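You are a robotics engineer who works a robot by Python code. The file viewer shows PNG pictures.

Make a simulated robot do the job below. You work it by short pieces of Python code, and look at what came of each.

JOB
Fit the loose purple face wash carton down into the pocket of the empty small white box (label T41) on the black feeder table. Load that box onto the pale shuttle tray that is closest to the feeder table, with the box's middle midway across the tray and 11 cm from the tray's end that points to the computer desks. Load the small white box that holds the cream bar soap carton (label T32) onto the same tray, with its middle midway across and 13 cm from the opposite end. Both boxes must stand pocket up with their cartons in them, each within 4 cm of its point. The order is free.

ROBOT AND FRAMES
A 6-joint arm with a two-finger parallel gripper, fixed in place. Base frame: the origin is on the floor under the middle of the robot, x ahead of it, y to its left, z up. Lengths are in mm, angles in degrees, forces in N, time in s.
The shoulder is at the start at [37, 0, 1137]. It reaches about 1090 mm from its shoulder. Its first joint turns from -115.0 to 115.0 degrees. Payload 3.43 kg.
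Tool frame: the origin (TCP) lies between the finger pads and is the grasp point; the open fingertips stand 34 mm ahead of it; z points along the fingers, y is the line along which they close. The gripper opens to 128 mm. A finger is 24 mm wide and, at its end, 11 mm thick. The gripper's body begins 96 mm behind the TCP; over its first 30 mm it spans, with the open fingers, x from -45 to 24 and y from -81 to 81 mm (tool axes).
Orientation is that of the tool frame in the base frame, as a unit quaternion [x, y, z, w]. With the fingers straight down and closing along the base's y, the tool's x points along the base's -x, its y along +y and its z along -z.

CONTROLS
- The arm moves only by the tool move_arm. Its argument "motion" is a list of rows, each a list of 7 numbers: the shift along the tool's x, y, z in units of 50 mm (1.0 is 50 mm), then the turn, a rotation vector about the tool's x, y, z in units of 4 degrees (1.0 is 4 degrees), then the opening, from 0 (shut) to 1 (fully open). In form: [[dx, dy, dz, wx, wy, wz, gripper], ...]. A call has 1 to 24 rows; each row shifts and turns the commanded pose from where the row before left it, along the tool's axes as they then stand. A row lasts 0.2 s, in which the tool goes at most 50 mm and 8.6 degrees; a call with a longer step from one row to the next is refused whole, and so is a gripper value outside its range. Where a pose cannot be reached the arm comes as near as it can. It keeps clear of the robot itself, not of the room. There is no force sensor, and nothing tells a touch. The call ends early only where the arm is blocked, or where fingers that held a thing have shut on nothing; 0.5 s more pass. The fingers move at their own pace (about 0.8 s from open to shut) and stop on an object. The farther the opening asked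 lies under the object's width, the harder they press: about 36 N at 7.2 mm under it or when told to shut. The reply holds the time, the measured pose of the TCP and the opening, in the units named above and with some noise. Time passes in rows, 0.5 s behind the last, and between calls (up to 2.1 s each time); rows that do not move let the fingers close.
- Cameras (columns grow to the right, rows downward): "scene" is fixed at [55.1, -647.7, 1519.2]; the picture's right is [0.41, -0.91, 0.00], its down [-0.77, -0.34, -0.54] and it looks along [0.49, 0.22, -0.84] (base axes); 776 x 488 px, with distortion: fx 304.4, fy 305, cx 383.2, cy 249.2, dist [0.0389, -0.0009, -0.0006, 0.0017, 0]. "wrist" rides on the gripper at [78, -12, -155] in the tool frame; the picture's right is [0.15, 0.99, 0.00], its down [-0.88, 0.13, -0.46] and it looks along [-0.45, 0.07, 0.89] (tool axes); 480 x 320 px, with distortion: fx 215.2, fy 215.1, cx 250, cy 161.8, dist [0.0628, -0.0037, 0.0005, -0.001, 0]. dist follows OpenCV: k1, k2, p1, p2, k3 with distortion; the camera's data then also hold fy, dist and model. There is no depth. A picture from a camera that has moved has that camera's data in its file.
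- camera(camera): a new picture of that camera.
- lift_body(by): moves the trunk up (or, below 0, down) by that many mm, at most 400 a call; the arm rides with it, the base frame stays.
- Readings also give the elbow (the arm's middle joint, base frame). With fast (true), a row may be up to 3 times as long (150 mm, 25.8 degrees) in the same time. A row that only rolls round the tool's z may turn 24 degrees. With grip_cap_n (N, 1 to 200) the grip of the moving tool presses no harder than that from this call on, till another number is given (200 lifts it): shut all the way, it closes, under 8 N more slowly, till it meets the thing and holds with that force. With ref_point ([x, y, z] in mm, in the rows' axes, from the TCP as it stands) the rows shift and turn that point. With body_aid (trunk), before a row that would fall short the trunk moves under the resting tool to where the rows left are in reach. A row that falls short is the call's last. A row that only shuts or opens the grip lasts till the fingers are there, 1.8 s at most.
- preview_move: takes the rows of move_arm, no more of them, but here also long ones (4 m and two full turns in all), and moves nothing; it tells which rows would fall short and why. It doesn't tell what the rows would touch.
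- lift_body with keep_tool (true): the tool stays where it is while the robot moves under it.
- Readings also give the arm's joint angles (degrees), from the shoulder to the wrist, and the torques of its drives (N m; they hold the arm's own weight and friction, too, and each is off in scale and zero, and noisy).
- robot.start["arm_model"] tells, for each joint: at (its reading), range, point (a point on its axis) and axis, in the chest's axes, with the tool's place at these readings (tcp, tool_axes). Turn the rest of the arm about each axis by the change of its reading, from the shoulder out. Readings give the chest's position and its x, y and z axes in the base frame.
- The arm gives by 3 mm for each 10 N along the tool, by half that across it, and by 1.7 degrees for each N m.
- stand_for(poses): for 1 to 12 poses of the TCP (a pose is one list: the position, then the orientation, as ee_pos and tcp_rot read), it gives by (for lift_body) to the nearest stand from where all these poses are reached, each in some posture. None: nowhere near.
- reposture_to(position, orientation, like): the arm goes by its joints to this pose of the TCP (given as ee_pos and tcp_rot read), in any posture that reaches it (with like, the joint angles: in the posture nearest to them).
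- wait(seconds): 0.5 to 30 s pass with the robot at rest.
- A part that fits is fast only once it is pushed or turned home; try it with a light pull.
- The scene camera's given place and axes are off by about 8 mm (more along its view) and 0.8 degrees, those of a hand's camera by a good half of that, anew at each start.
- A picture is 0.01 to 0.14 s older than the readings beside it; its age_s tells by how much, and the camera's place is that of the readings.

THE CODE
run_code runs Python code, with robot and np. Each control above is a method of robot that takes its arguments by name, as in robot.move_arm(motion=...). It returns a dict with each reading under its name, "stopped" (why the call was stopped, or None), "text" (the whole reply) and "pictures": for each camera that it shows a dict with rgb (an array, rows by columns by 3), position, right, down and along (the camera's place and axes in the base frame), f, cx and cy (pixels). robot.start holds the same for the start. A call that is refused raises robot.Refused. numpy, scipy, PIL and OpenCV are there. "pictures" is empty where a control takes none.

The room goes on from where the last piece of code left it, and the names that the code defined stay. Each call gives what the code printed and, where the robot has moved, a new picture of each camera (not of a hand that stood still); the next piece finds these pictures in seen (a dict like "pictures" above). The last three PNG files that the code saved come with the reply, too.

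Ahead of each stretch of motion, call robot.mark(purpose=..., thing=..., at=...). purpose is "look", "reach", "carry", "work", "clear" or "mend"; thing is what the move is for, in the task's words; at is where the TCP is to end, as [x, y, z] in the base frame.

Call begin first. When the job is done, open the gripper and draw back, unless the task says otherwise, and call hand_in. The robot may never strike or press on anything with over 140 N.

Request:
begin()

```text
The code runs in /workdir/runs/start0.
time: 0.0
ee_pos: [423.1, -226.8, 1190.3]
tcp_rot: [0.0, 1.0, 0.0, 0.0]
width: 128.2
joint angles: [30.4, 0.2, 0.0, 111.2, 0.0, 68.7, -30.4]
joint torques: [0.23, -13.21, 0.18, -13.58, -0.09, -0.11, 0.0]
elbow: [72.7, -22.5, 1557.8]
trunk travel left (down, up): [-652.0, 138.0]
chest position: [35.8, 0.3, 1137.0]
chest axes: [[1.0, -0.0002, 0.0], [0.0002, 1.0, 0.0], [0.0, 0.0, 1.0]]
at 0 s; pictures: scene, wrist
```

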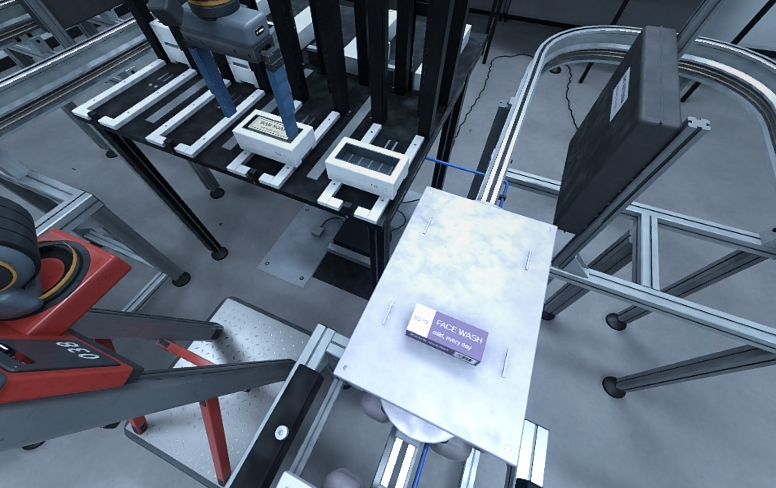

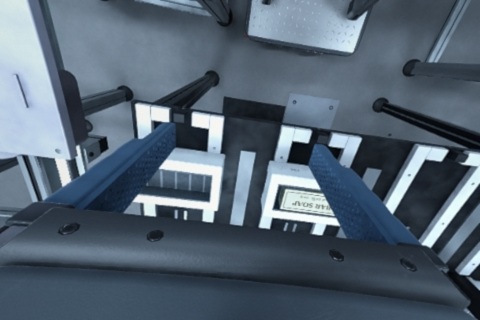

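```python
import cv2, os
from PIL import Image
s=robot.start
print(s.keys())
for k,v in s.items():
    if k not in('pictures',): print(k,v)
for c,p in s['pictures'].items():
    print(c,{k:(v if k!='rgb' else v.shape) for k,v in p.items()})
def save(p,name,box=None,z=2):
    im=p['rgb'] if isinstance(p,dict) else p
    if box: im=im[box[1]:box[3],box[0]:box[2]]
    im=cv2.resize(np.asarray(im),None,fx=z,fy=z,interpolation=cv2.INTER_CUBIC)
    Image.fromarray(im).save(name)
P0=s['pictures']
save(P0['scene'],'a.png',None,2)
save(P0['scene'],'b.png',(210,80,440,240),6)
save(P0['wrist'],'c.png',None,3)
```

```text
dict_keys(['stopped', 'text', 'time', 'ee_pos', 'tcp_rot', 'width', 'joint angles', 'joint torques', 'elbow', 'trunk travel left (down, up)', 'chest position', 'chest axes', 'pictures', 'arm_model'])
stopped None
text time: 0.0
ee_pos: [423.1, -226.8, 1190.3]
tcp_rot: [0.0, 1.0, 0.0, 0.0]
width: 128.2
joint angles: [30.4, 0.2, 0.0, 111.2, 0.0, 68.7, -30.4]
joint torques: [0.23, -13.21, 0.18, -13.58, -0.09, -0.11, 0.0]
elbow: [72.7, -22.5, 1557.8]
trunk travel left (down, up): [-652.0, 138.0]
chest position: [35.8, 0.3, 1137.0]
chest axes: [[1.0, -0.0002, 0.0], [0.0002, 1.0, 0.0], [0.0, 0.0, 1.0]]
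time 0.0
ee_pos [423.1, -226.8, 1190.3]
tcp_rot [0.0, 1.0, 0.0, 0.0]
width 128.2
joint angles [30.4, 0.2, 0.0, 111.2, 0.0, 68.7, -30.4]
joint torques [0.23, -13.21, 0.18, -13.58, -0.09, -0.11, 0.0]
elbow [72.7, -22.5, 1557.8]
trunk travel left (down, up) [-652.0, 138.0]
chest position [35.8, 0.3, 1137.0]
chest axes [[1.0, -0.0002, 0.0], [0.0002, 1.0, 0.0], [0.0, 0.0, 1.0]]
arm_model {'at': [30.39, 0.18, 0.0, 111.15, 0.0, 68.67, -30.38], 'range': [[-112.0, 112.0], [-18.0, 155.0], [0.0, 0.0], [2.0, 147.0], [-164.0, 164.0], [-115.0, 115.0], [-172.0, 172.0]], 'point': [[0.0, 0.0, -99.9], [0.0, 0.0, 0.1], [0.4, -0.2, 126.1], [36.6, -21.4, 420.0], [157.5, -92.3, 409.3], [386.9, -226.9, 305.4], [386.9, -226.9, 235.4]], 'axis': [[0.0, 0.0, -1.0], [0.5059, 0.8626, 0.0], [0.0, 0.0, 0.0], [0.5059, 0.8626, 0.0], [0.8035, -0.4713, -0.3638], [0.5059, 0.8626, -0.0001], [-0.0001, 0.0, -1.0]], 'slides': [False, False, False, False, False, False, False], 'tcp': [386.9, -226.9, 54.4], 'tool_axes': [[-1.0, 0.0002, 0.0001], [0.0002, 1.0, 0.0], [-0.0001, 0.0, -1.0]]}
scene {'position': array([  55.1, -647.7, 1519.2]), 'right': array([ 0.4092, -0.9124,  0.    ]), 'down': array([-0.7682, -0.3445, -0.5396]), 'along': array([ 0.4923,  0.2208, -0.8419]), 'f': 304.4, 'cx': 383.2, 'cy': 249.2, 'fy': 305.0, 'dist': array([ 0.0389, -0.0009, -0.0006,  0.0017,  0.    ]), 'model': 'radial', 'age_s': 0.084, 'rgb': (488, 776, 3)}
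wrist {'position': array([ 345.7, -238.2, 1347.1]), 'right': array([-0.1459,  0.9893,  0.0011]), 'down': array([0.8808, 0.1294, 0.4553]), 'along': array([ 0.4504,  0.0675, -0.8904]), 'f': 215.2, 'cx': 250.0, 'cy': 161.8, 'fy': 215.1, 'dist': array([ 0.0628, -0.0037,  0.0005, -0.001 ,  0.    ]), 'model': 'radial', 'age_s': 0.047, 'rgb': (320, 480, 3)}
at 0 s; pictures: a.png, b.png, c.png
```

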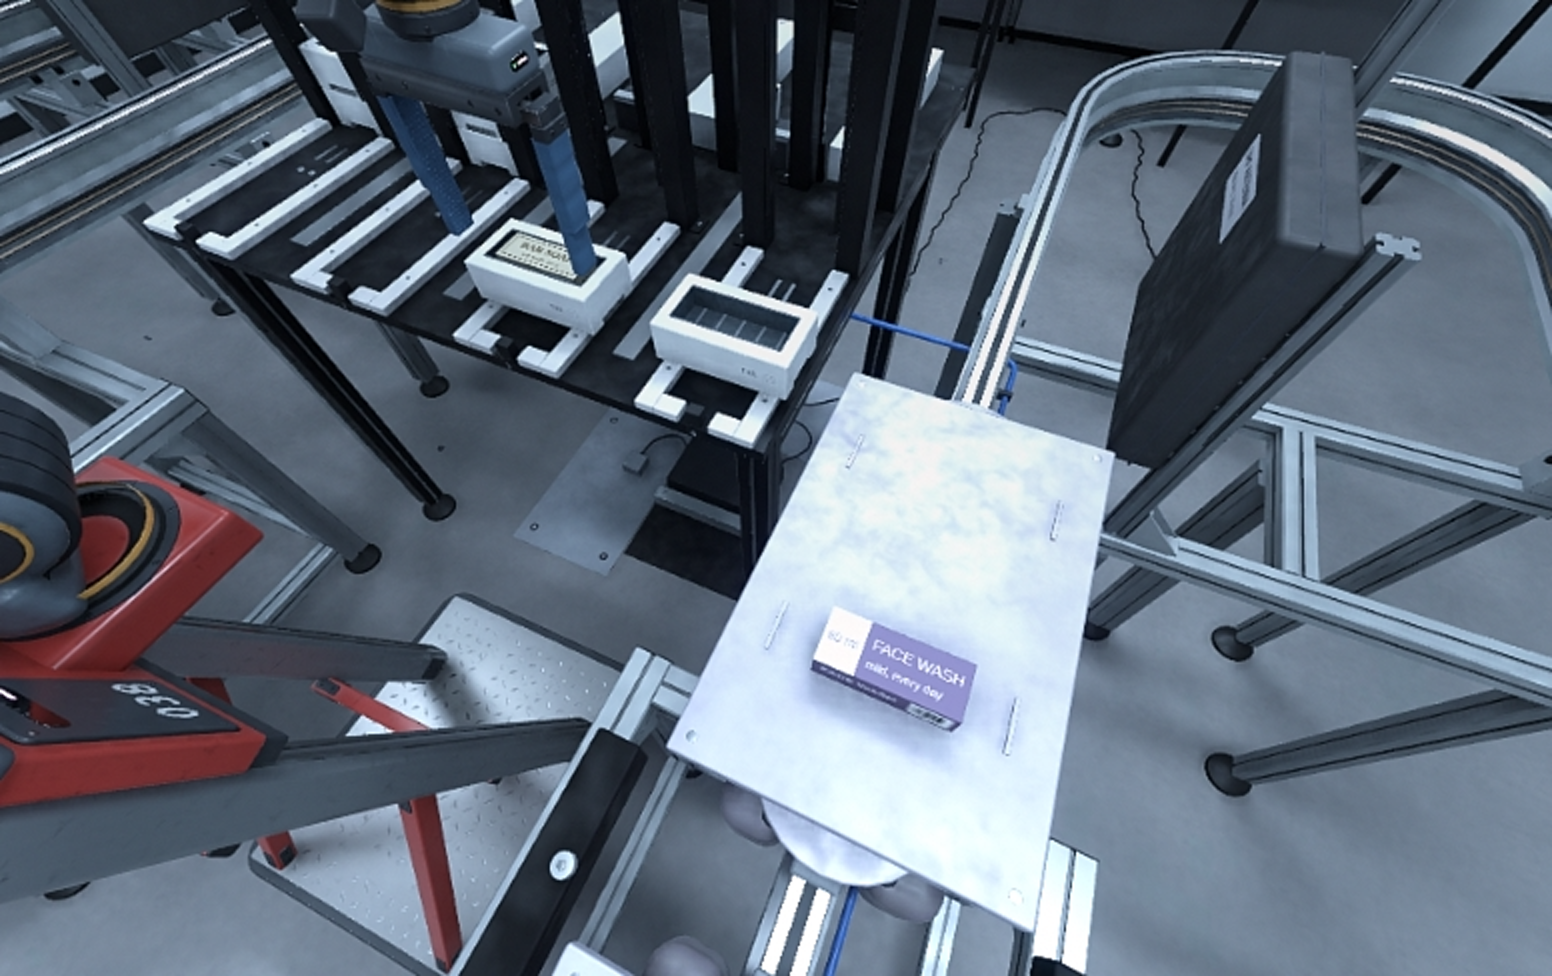

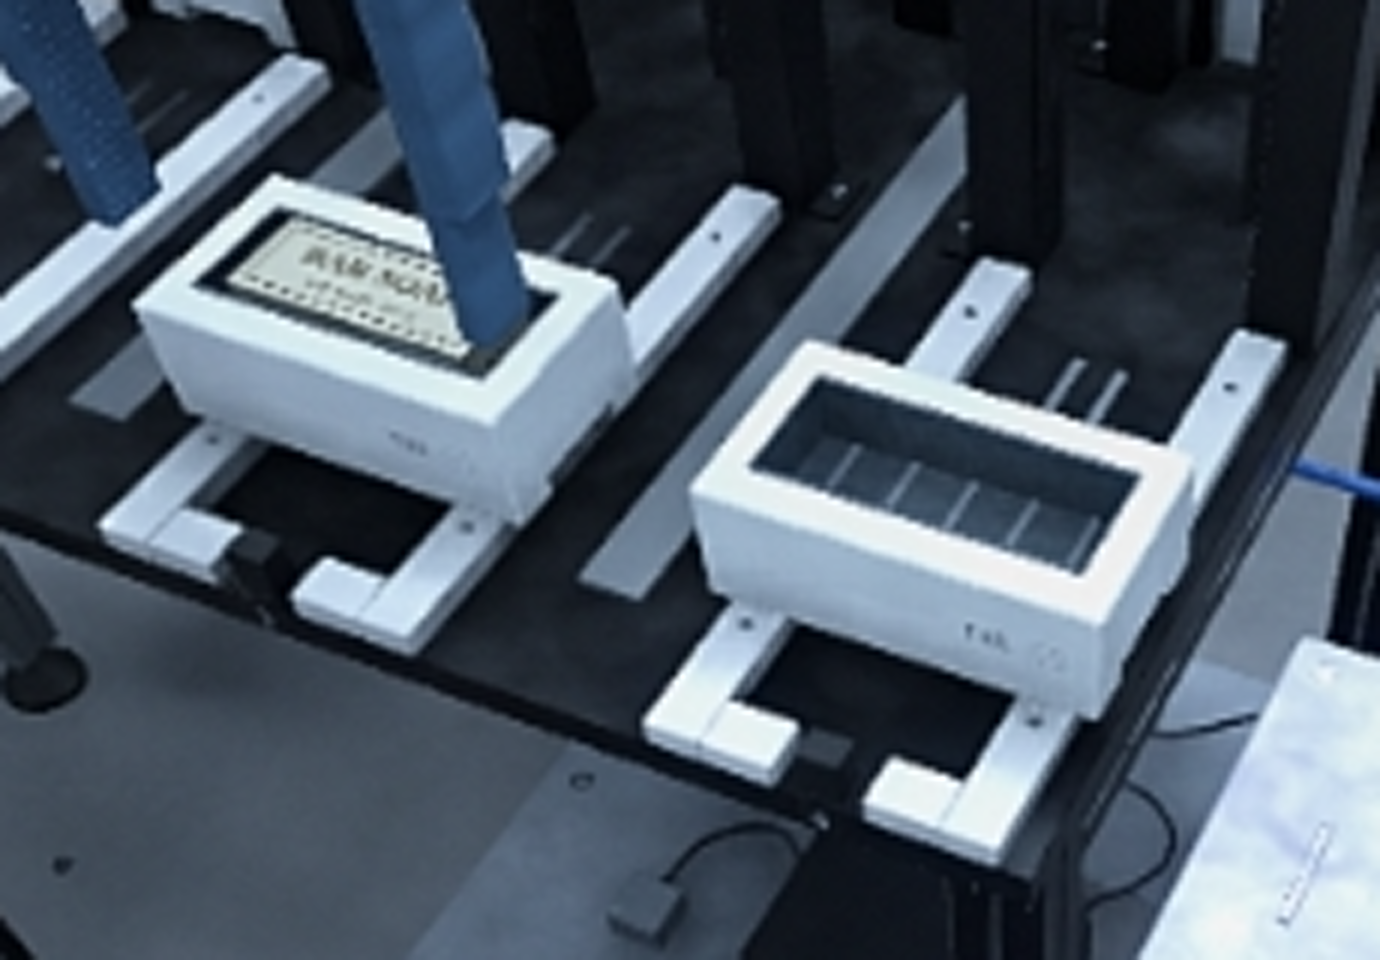

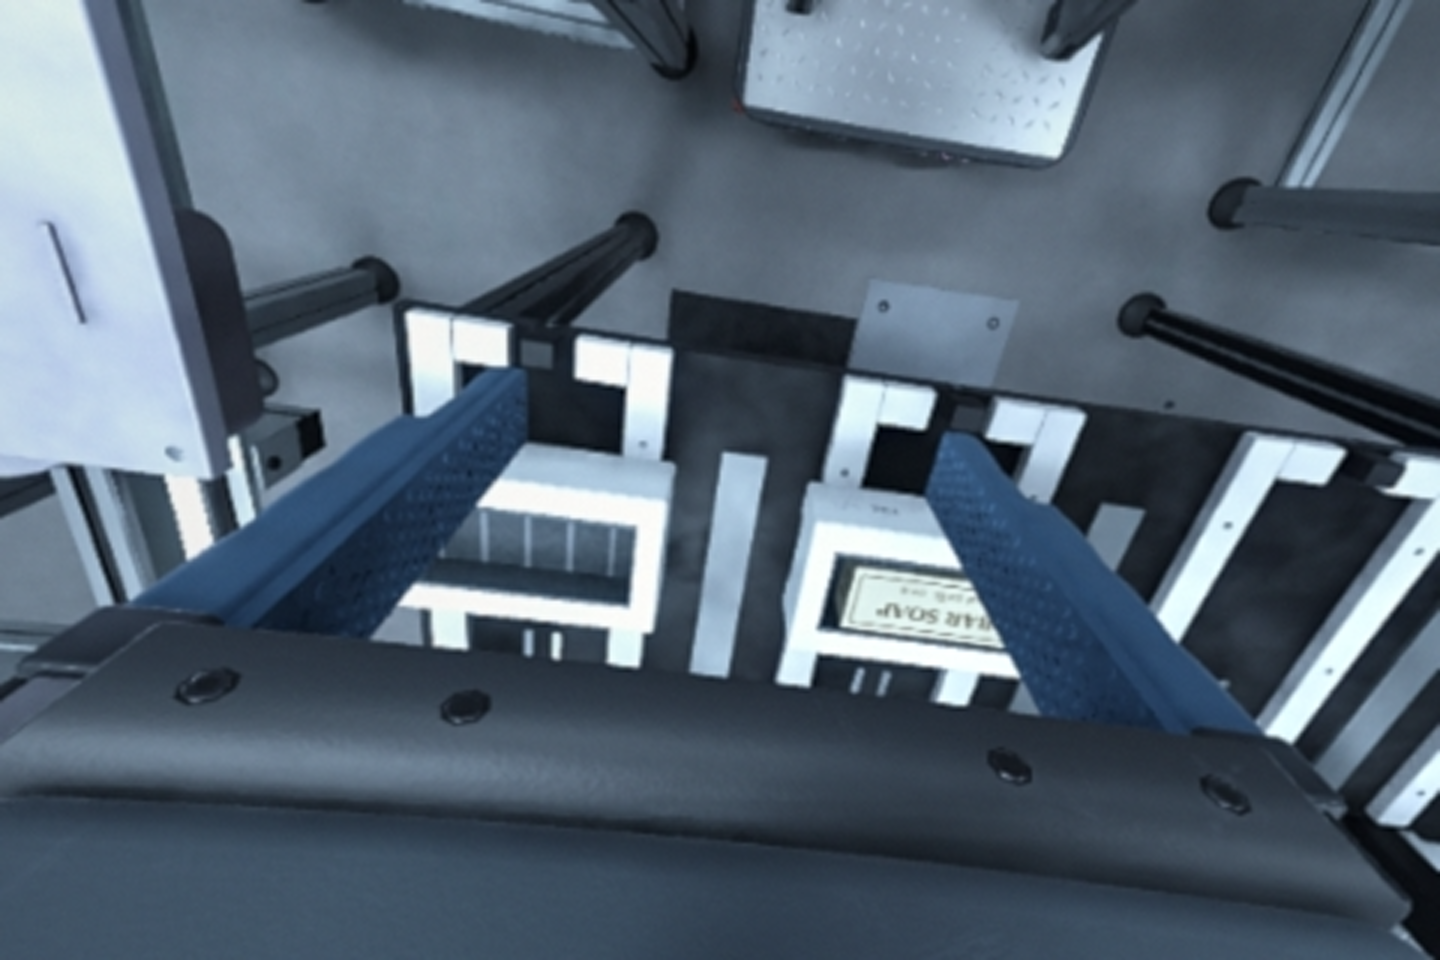

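```python
from scipy.spatial.transform import Rotation as Rot
from scipy.optimize import least_squares
np.set_printoptions(precision=2,suppress=True,linewidth=150)
def grab(cam,n=6):
    ps=[robot.camera(camera=cam)['pictures'][cam] for i in range(n)]
    p=dict(ps[-1]); p['rgb']=np.clip(np.mean([q['rgb'].astype(float) for q in ps],0)+.5,0,255).astype(np.uint8)
    for k in('position','right','down','along'): p[k]=np.mean([q[k] for q in ps],0)
    return p
def Kmat(p): return np.array([[p['f'],0,p['cx']],[0,p['fy'],p['cy']],[0,0,1.]])
def Rcam(p):
    M=np.array([p['right'],p['down'],p['along']]).T
    u,_,vt=np.linalg.svd(M); return u@vt
def ray(p,uv):
    n=cv2.undistortPoints(np.array(uv,float).reshape(-1,1,2),Kmat(p),np.array(p['dist'],float)).reshape(2)
    d=Rcam(p)@np.array([n[0],n[1],1]); return d/np.linalg.norm(d)
def proj(p,X):
    X=np.atleast_2d(np.array(X,float)); Xc=(X-p['position'])@Rcam(p)
    return cv2.projectPoints(Xc.reshape(-1,1,3),np.zeros(3),np.zeros(3),Kmat(p),np.array(p['dist'],float))[0].reshape(-1,2)
def onz(p,uv,z):
    d=ray(p,uv); return p['position']+d*(z-p['position'][2])/d[2]
def tri(*obs):
    A=np.zeros((3,3));b=np.zeros(3)
    for p,uv in obs:
        d=ray(p,uv);M=np.eye(3)-np.outer(d,d);A+=M;b+=M@p['position']
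    X=np.linalg.solve(A,b)
    return X,[np.round(proj(p,X)[0]-uv,1) for p,uv in obs]
def zoom(p,name,box,z,gamma=1,pts=None,step=10,lines=None):
    im=p['rgb'] if isinstance(p,dict) else p
    im=im[box[1]:box[3],box[0]:box[2]]
    im=(255*(im/255.)**gamma).astype(np.uint8)
    im=cv2.resize(im,None,fx=z,fy=z,interpolation=cv2.INTER_CUBIC).copy()
    f=lambda u,v:(int(round((u-box[0]+.5)*z-.5)),int(round((v-box[1]+.5)*z-.5)))
    for u in range(-(-box[0]//step)*step,box[2],step):
        x=f(u,0)[0]; cv2.line(im,(x,0),(x,8),(255,255,0),1); cv2.putText(im,str(u),(x-12,20),0,.38,(255,60,60),1)
    for v in range(-(-box[1]//step)*step,box[3],step):
        y=f(0,v)[1]; cv2.line(im,(0,y),(8,y),(255,255,0),1); cv2.putText(im,str(v),(10,y+4),0,.38,(255,60,60),1)
    if pts is not None:
        for u,v in pts: cv2.drawMarker(im,f(u,v),(255,0,0),cv2.MARKER_CROSS,9,1)
    if lines is not None:
        for L in lines: cv2.polylines(im,[np.array([f(*q) for q in L])],False,(255,0,0),1,cv2.LINE_AA)
    Image.fromarray(im).save(name)
def uz(box,z,xy): return ((xy[0]+.5)/z-.5+box[0],(xy[1]+.5)/z-.5+box[1])
S0=grab('scene',8);W0=grab('wrist',8)
zoom(S0,'a.png',(310,120,440,230),10)
zoom(W0,'b.png',(120,90,360,240),6)
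zoom(S0,'c.png',(380,285,520,385),10)
```

```text
at 0 s; pictures: a.png, b.png, c.png
```

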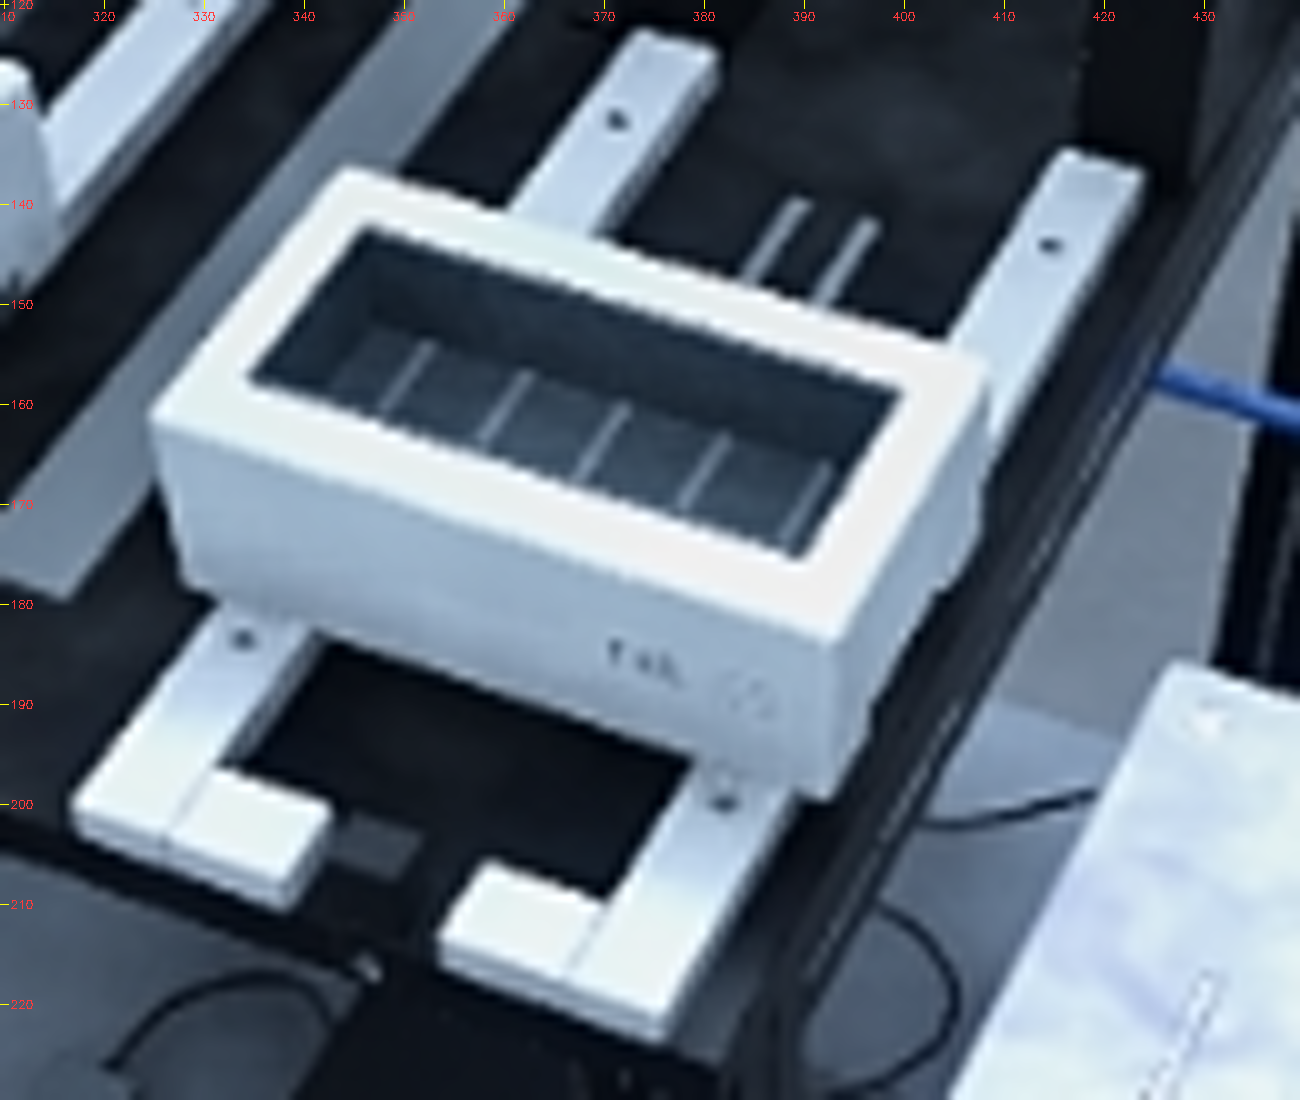

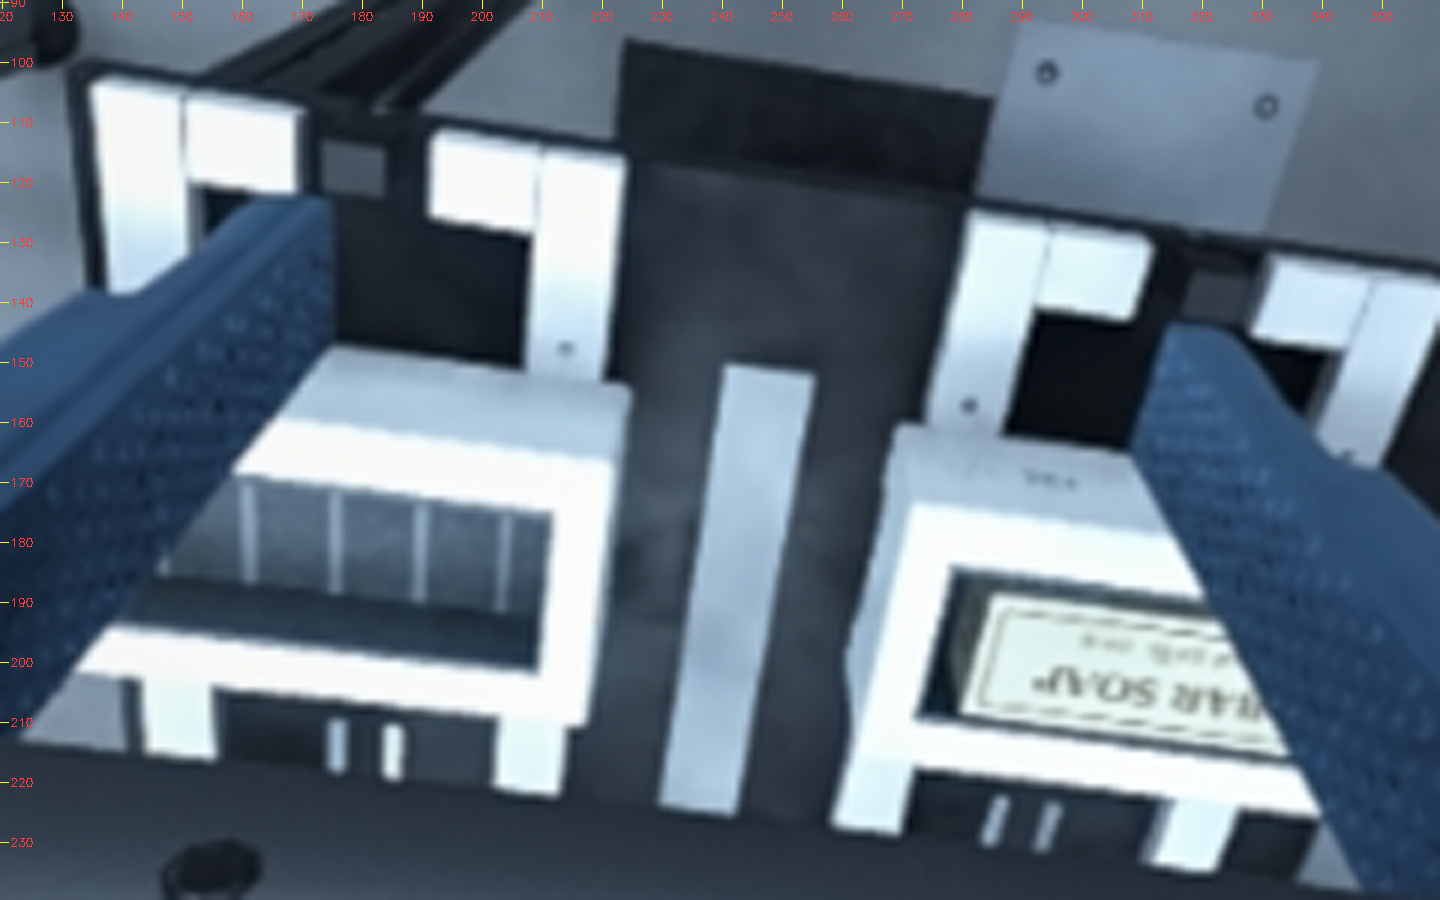

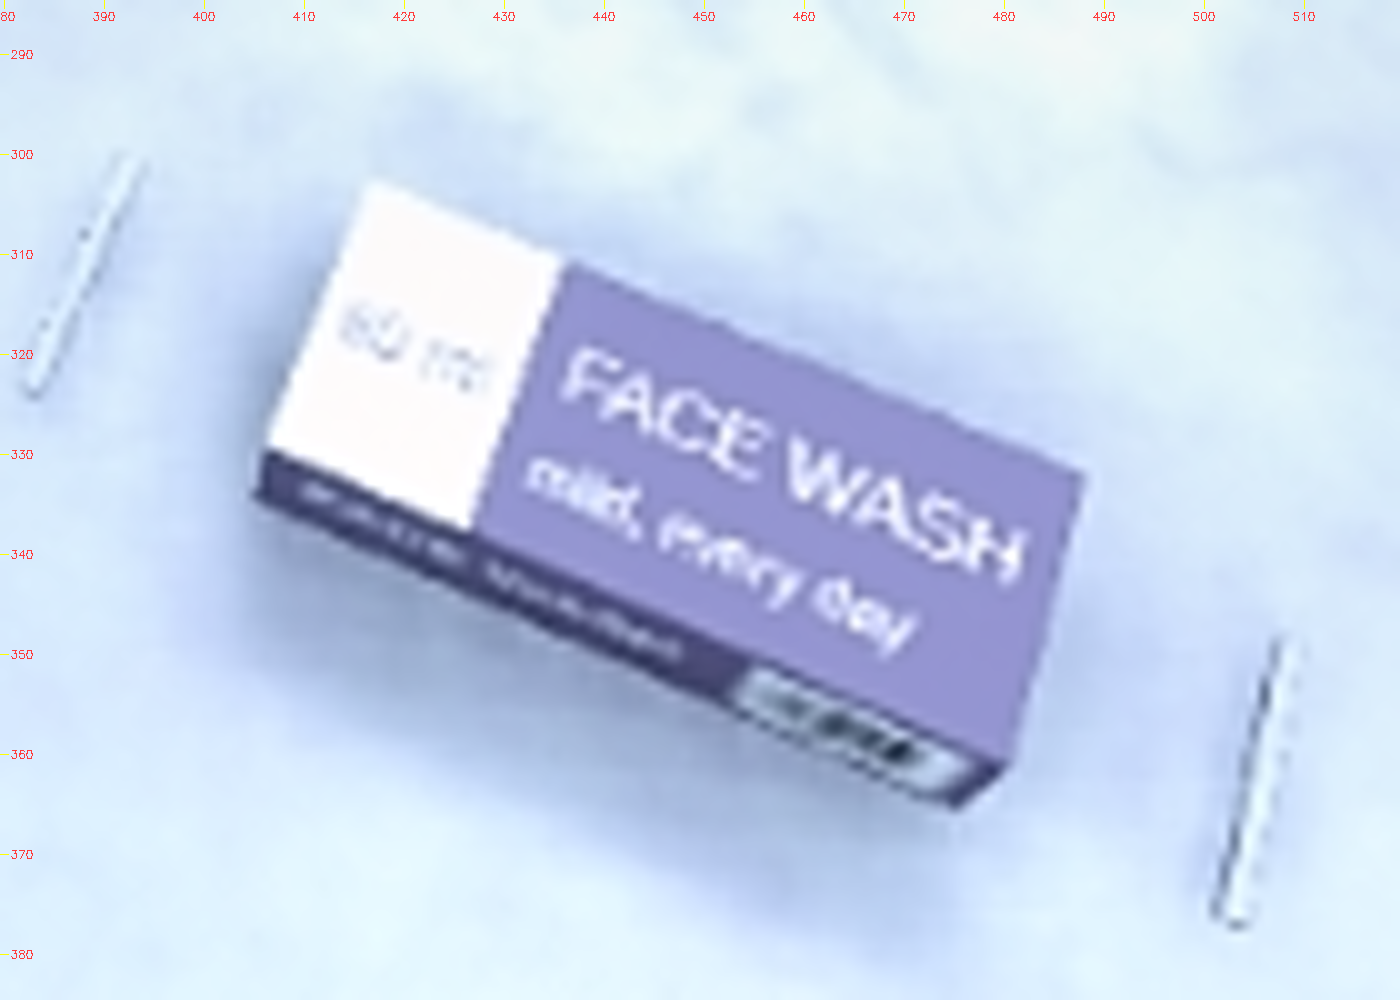

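```python
zoom(S0,'a.png',(210,90,330,200),10)
zoom(W0,'b.png',(0,50,120,180),8,gamma=1.5)
zoom(S0,'c.png',(325,175,570,475),4,gamma=2.5,step=20)
```

```text
at 0 s; pictures: a.png, b.png, c.png
```

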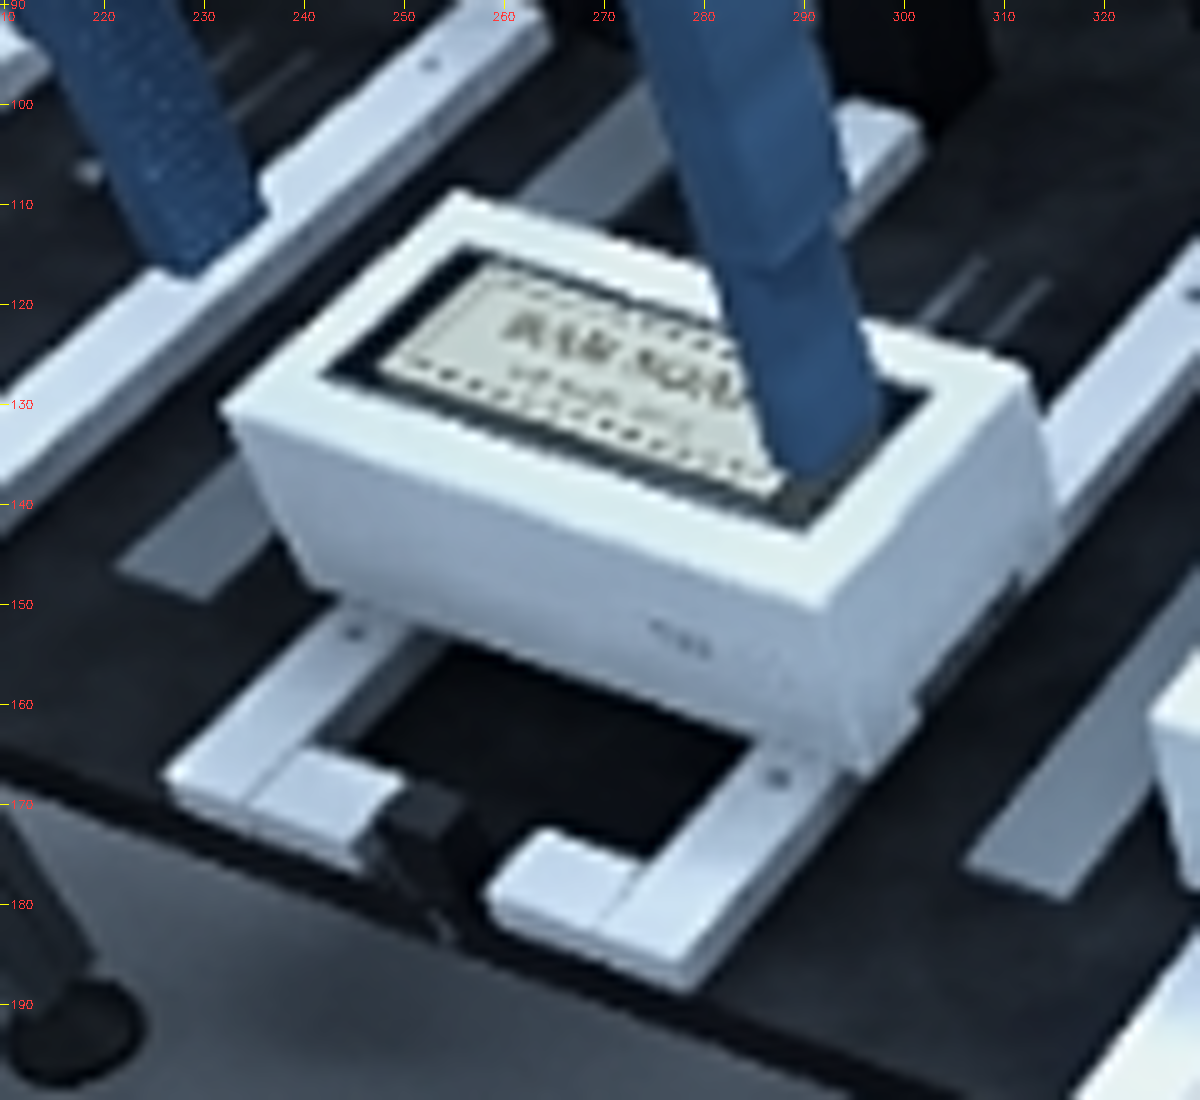

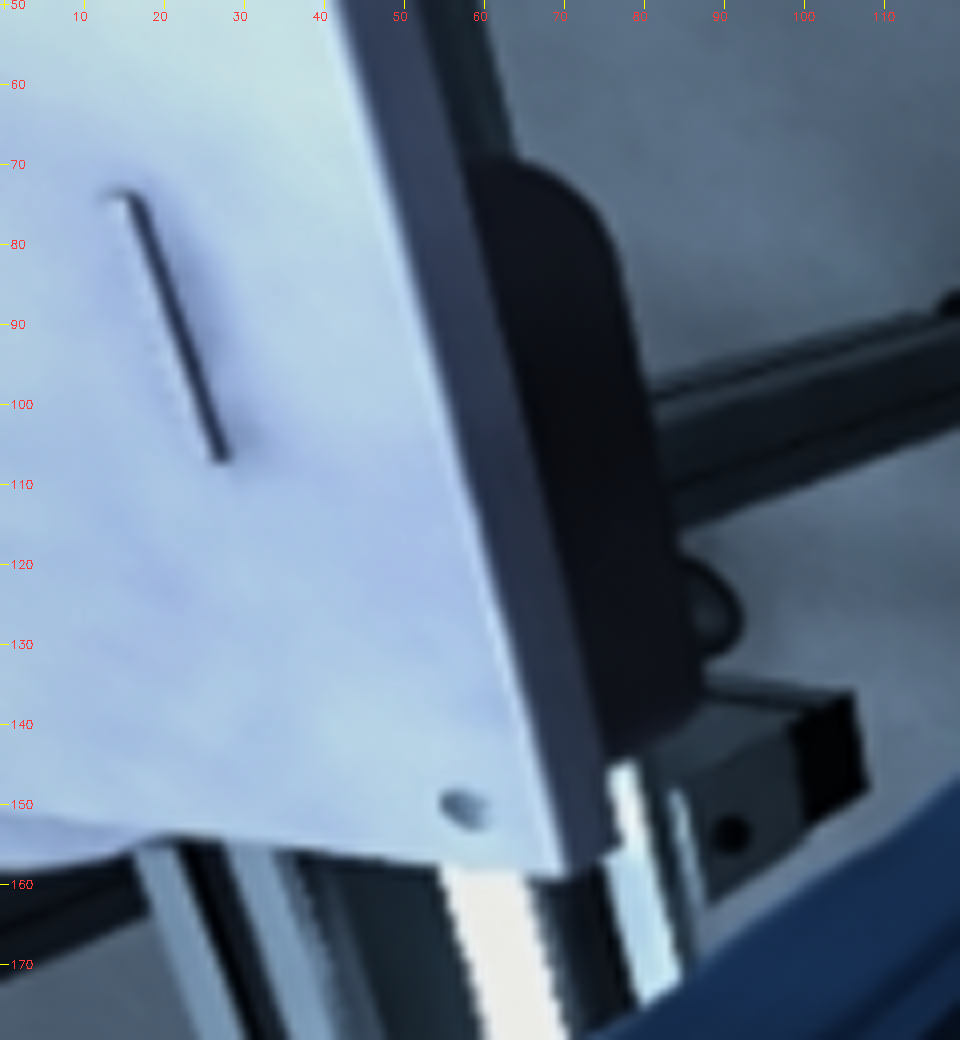

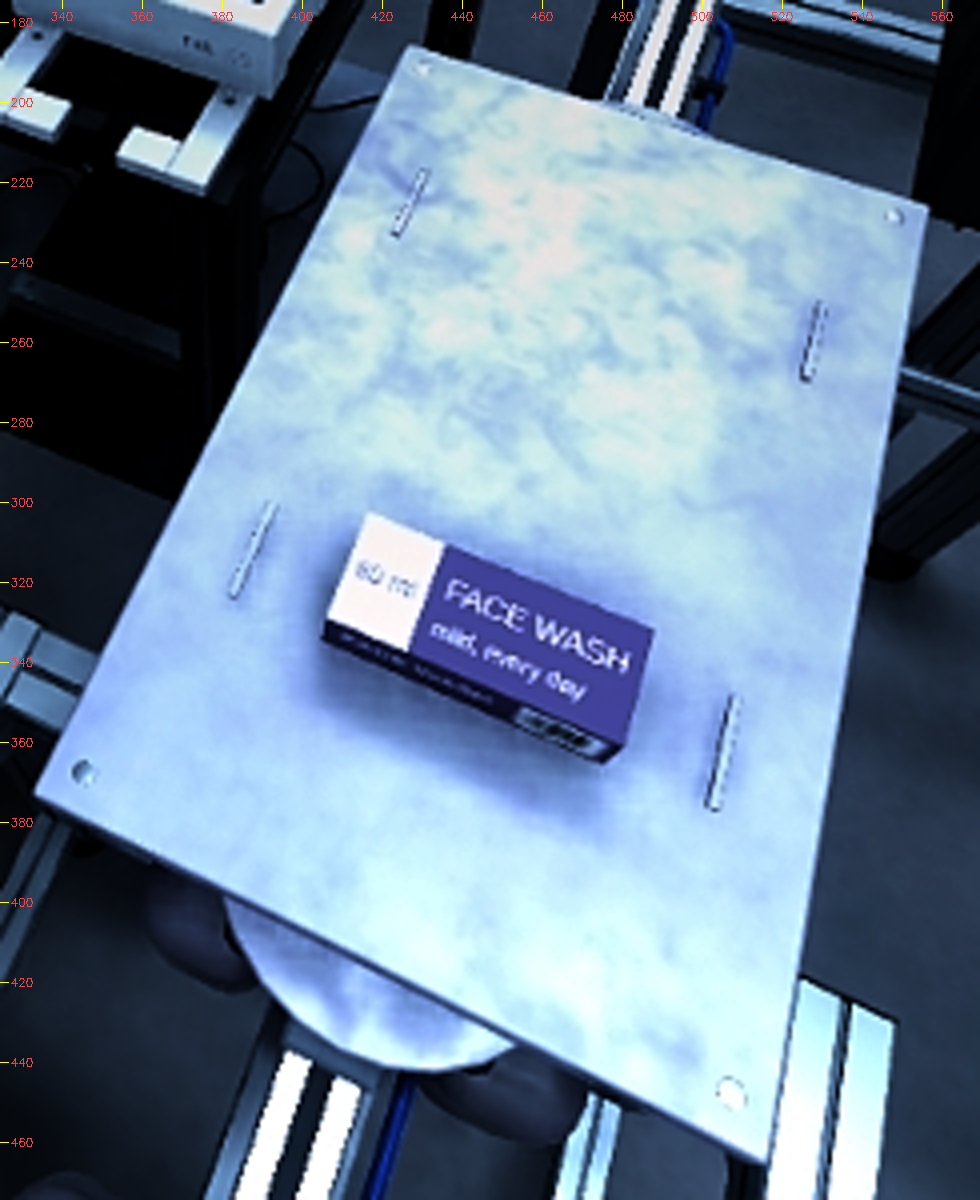

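```python
wb=lambda x,y:uz((120,90),6,(x,y)); sa=lambda x,y:uz((310,120),10,(x,y)); sb=lambda x,y:uz((210,90),10,(x,y)); wc=lambda x,y:uz((0,50),8,(x,y)); st=lambda x,y:uz((325,175),4,(x,y)); sc=lambda x,y:uz((380,285),10,(x,y)); s2=lambda x,y:uz((0,0),2,(x,y))
M={'A_p_mp':(wb(553,512),sa(247,379)),'A_p_pp':(wb(538,674),sa(368,224)),'A_o_mp':(wb(614,462),sa(150,411)),'A_o_pp':(wb(586,725),sa(345,166)),
'scrA':(wb(566,348),sa(243,638)),'B_p_mm':(wb(952,566),sb(806,532)),'B_p_pm':(wb(915,718),sb(933,390)),'B_o_mm':(wb(913,505),sb(820,608)),'scrB':(wb(969,405),sb(778,777)),
'hole':(wc(464,809),sa(1208,720)),'tcorner':(wc(565,880),sa(1175,660)),'bolt1':(wb(1047,72),s2(603,556)),'bolt2':(wb(1266,105),s2(534,526)),
'strip1':(wb(724,365),sb(1066,901)),'strip2':(wb(816,374),sb(963,864)),'railin1':(wb(429,216),sa(333,806)),'railin2':(wb(297,193),sa(487,860)),'railin3':(wb(1135,320),sb(545,828))}
for k,(w,s_) in M.items(): print(k,*tri((W0,w),(S0,s_)))
```

```text
A_p_mp [ 567.35 -280.21  987.52] [array([-0.2,  0.4]), array([-0.2,  0.3])]
A_p_pp [ 632.51 -280.78  987.99] [array([-0.2,  0.4]), array([-0.2,  0.3])]
A_o_mp [ 547.35 -262.72  986.39] [array([-0.3,  0.6]), array([-0.3,  0.4])]
A_o_pp [ 653.48 -262.72  986.14] [array([-0.1,  0.3]), array([-0.1,  0.2])]
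scrA [ 536.08 -287.03  928.06] [array([-0.2,  0.3]), array([-0.2,  0.2])]
B_p_mm [ 566.74 -149.25  990.21] [array([-0.1,  0.1]), array([-0.1,  0.1])]
B_p_pm [ 629.08 -149.61  991.66] [array([-0.1,  0.2]), array([-0.1,  0.1])]
B_o_mm [ 547.64 -165.24  986.08] [array([ 0.1, -0.1]), array([ 0.1, -0.1])]
scrB [ 535.75 -142.1   929.92] [array([-0.,  0.]), array([-0.,  0.])]
hole [ 553.43 -544.24  991.23] [array([-0.3,  0.4]), array([-0.2,  0.3])]
tcorner [ 570.3  -530.15  988.74] [array([-0.4,  0.6]), array([-0.3,  0.4])]
bolt1 [564.28  57.53  64.63] [array([ 0.5, -0.5]), array([ 0.6, -0.3])]
bolt2 [563.8 274.   72.3] [array([ 0.7, -0.5]), array([ 0.8, -0.3])]
strip1 [ 537.56 -230.58  918.42] [array([ 0.1, -0.2]), array([ 0.1, -0.1])]
strip2 [ 537.11 -197.34  918.36] [array([-0.1,  0.1]), array([-0.1,  0.1])]
railin1 [ 495.55 -335.72  925.86] [array([-0.2,  0.2]), array([-0.2,  0.2])]
railin2 [ 495.4  -379.4   924.83] [array([-0.4,  0.6]), array([-0.4,  0.4])]
railin3 [497.65 -90.09 923.53] [array([ 0., -0.]), array([ 0., -0.])]
at 0 s; pictures: none, as the robot has not moved
```

```python
for z in(975,988):
    print('z',z)
    T=[onz(S0,st(*q),z) for q in[(409,43),(929,206),(767,1165),(34,794)]];print('tray',np.array(T))
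    Ao=[onz(S0,sa(*q),z) for q in[(150,411),(345,166),(988,356),(834,641)]];print('Aout',np.array(Ao))
    Ap=[onz(S0,sa(*q),z) for q in[(247,379),(368,224),(903,391),(802,561)]];print('Apock',np.array(Ap))
    Bo=[onz(S0,sb(*q),z) for q in[(218,408),(455,188),(1027,362),(820,608)]];print('Bout',np.array(Bo))
    Cb=np.array([onz(S0,sc(*q),z) for q in[(252,497),(957,811)]]);print('Cbot',Cb)
    for h in(25,30,35):
        C=np.array([onz(S0,sc(*q),z+h) for q in[(266,446),(370,176),(1087,474),(1010,763)]]);print('C',h,C, [np.linalg.norm(C[i]-C[(i+1)%4]).round(1) for i in range(4)])
    print('ribs',np.array([onz(S0,st(*q),z+3) for q in[(425,170),(397,236),(822,301),(806,380),(273,502),(234,598),(735,694),(713,810)]]))
# fingertips
def tool(r=None):
    return np.array(r['ee_pos'],float),Rot.from_quat(r['tcp_rot']).as_matrix()
p,R=tool(s)
pts=[p+R@np.array([x,y,34]) for x in(-12,12) for y in(-75,-64,64,75)]
zoom(S0,'a.png',(140,0,320,160),7,gamma=.7,pts=proj(S0,pts))
zoom(W0,'b.png',(120,90,360,240),6,pts=proj(W0,pts))
zoom(S0,'c.png',(460,0,776,160),4,gamma=.6,step=20)
```

```text
z 975
tray [[ 585.6  -526.63  975.  ]
 [ 584.12 -828.42  975.  ]
 [ 115.15 -829.43  975.  ]
 [ 114.18 -529.03  975.  ]]
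Aout [[ 559.46 -254.53  975.  ]
 [ 666.79 -254.55  975.  ]
 [ 667.98 -445.21  975.  ]
 [ 557.24 -448.68  975.  ]]
Apock [[ 580.46 -271.54  975.  ]
 [ 647.93 -271.66  975.  ]
 [ 646.57 -429.91  975.  ]
 [ 579.17 -430.55  975.  ]]
Bout [[ 557.42   40.6   975.  ]
 [ 668.35   43.36  975.  ]
 [ 669.45 -151.28  975.  ]
 [ 557.55 -155.19  975.  ]]
Cbot [[ 223.84 -614.37  975.  ]
 [ 223.72 -742.63  975.  ]]
C 25 [[ 225.29 -614.82 1000.  ]
 [ 279.28 -613.63 1000.  ]
 [ 278.86 -744.46 1000.  ]
 [ 226.8  -744.18 1000.  ]] [np.float64(54.0), np.float64(130.8), np.float64(52.1), np.float64(129.4)]
C 30 [[ 223.65 -615.13 1005.  ]
 [ 277.12 -613.96 1005.  ]
 [ 276.71 -743.53 1005.  ]
 [ 225.15 -743.25 1005.  ]] [np.float64(53.5), np.float64(129.6), np.float64(51.6), np.float64(128.1)]
C 35 [[ 222.01 -615.45 1010.  ]
 [ 274.97 -614.29 1010.  ]
 [ 274.55 -742.6  1010.  ]
 [ 223.5  -742.32 1010.  ]] [np.float64(53.0), np.float64(128.3), np.float64(51.1), np.float64(126.9)]
ribs [[ 494.01 -568.86  978.  ]
 [ 444.58 -570.19  978.  ]
 [ 495.32 -786.02  978.  ]
 [ 444.38 -786.98  978.  ]
 [ 274.13 -569.64  978.  ]
 [ 223.89 -571.78  978.  ]
 [ 274.79 -786.49  978.  ]
 [ 224.13 -787.6   978.  ]]
z 988
tray [[ 572.93 -529.53  988.  ]
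 [ 571.48 -824.11  988.  ]
 [ 113.71 -825.08  988.  ]
 [ 112.76 -531.86  988.  ]]
Aout [[ 547.41 -263.93  988.  ]
 [ 652.18 -263.95  988.  ]
 [ 653.34 -450.04  988.  ]
 [ 545.25 -453.43  988.  ]]
Apock [[ 567.91 -280.52  988.  ]
 [ 633.77 -280.65  988.  ]
 [ 632.44 -435.12  988.  ]
 [ 566.65 -435.74  988.  ]]
Bout [[ 545.42   24.16  988.  ]
 [ 653.71   26.85  988.  ]
 [ 654.78 -163.14  988.  ]
 [ 545.55 -166.95  988.  ]]
Cbot [[ 219.81 -615.17  988.  ]
 [ 219.69 -740.36  988.  ]]
C 25 [[ 221.02 -615.64 1013.  ]
 [ 273.67 -614.49 1013.  ]
 [ 273.26 -742.04 1013.  ]
 [ 222.5  -741.77 1013.  ]] [np.float64(52.7), np.float64(127.6), np.float64(50.8), np.float64(126.1)]
C 30 [[ 219.39 -615.96 1018.  ]
 [ 271.51 -614.81 1018.  ]
 [ 271.11 -741.11 1018.  ]
 [ 220.85 -740.84 1018.  ]] [np.float64(52.1), np.float64(126.3), np.float64(50.3), np.float64(124.9)]
C 35 [[ 217.75 -616.27 1023.  ]
 [ 269.35 -615.14 1023.  ]
 [ 268.95 -740.18 1023.  ]
 [ 219.2  -739.91 1023.  ]] [np.float64(51.6), np.float64(125.0), np.float64(49.8), np.float64(123.6)]
ribs [[ 483.47 -570.75  991.  ]
 [ 435.22 -572.05  991.  ]
 [ 484.75 -782.7   991.  ]
 [ 435.03 -783.64  991.  ]
 [ 268.87 -571.52  991.  ]
 [ 219.83 -573.61  991.  ]
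 [ 269.51 -783.16  991.  ]
 [ 220.07 -784.24  991.  ]]
at 0 s; pictures: a.png, b.png, c.png
```

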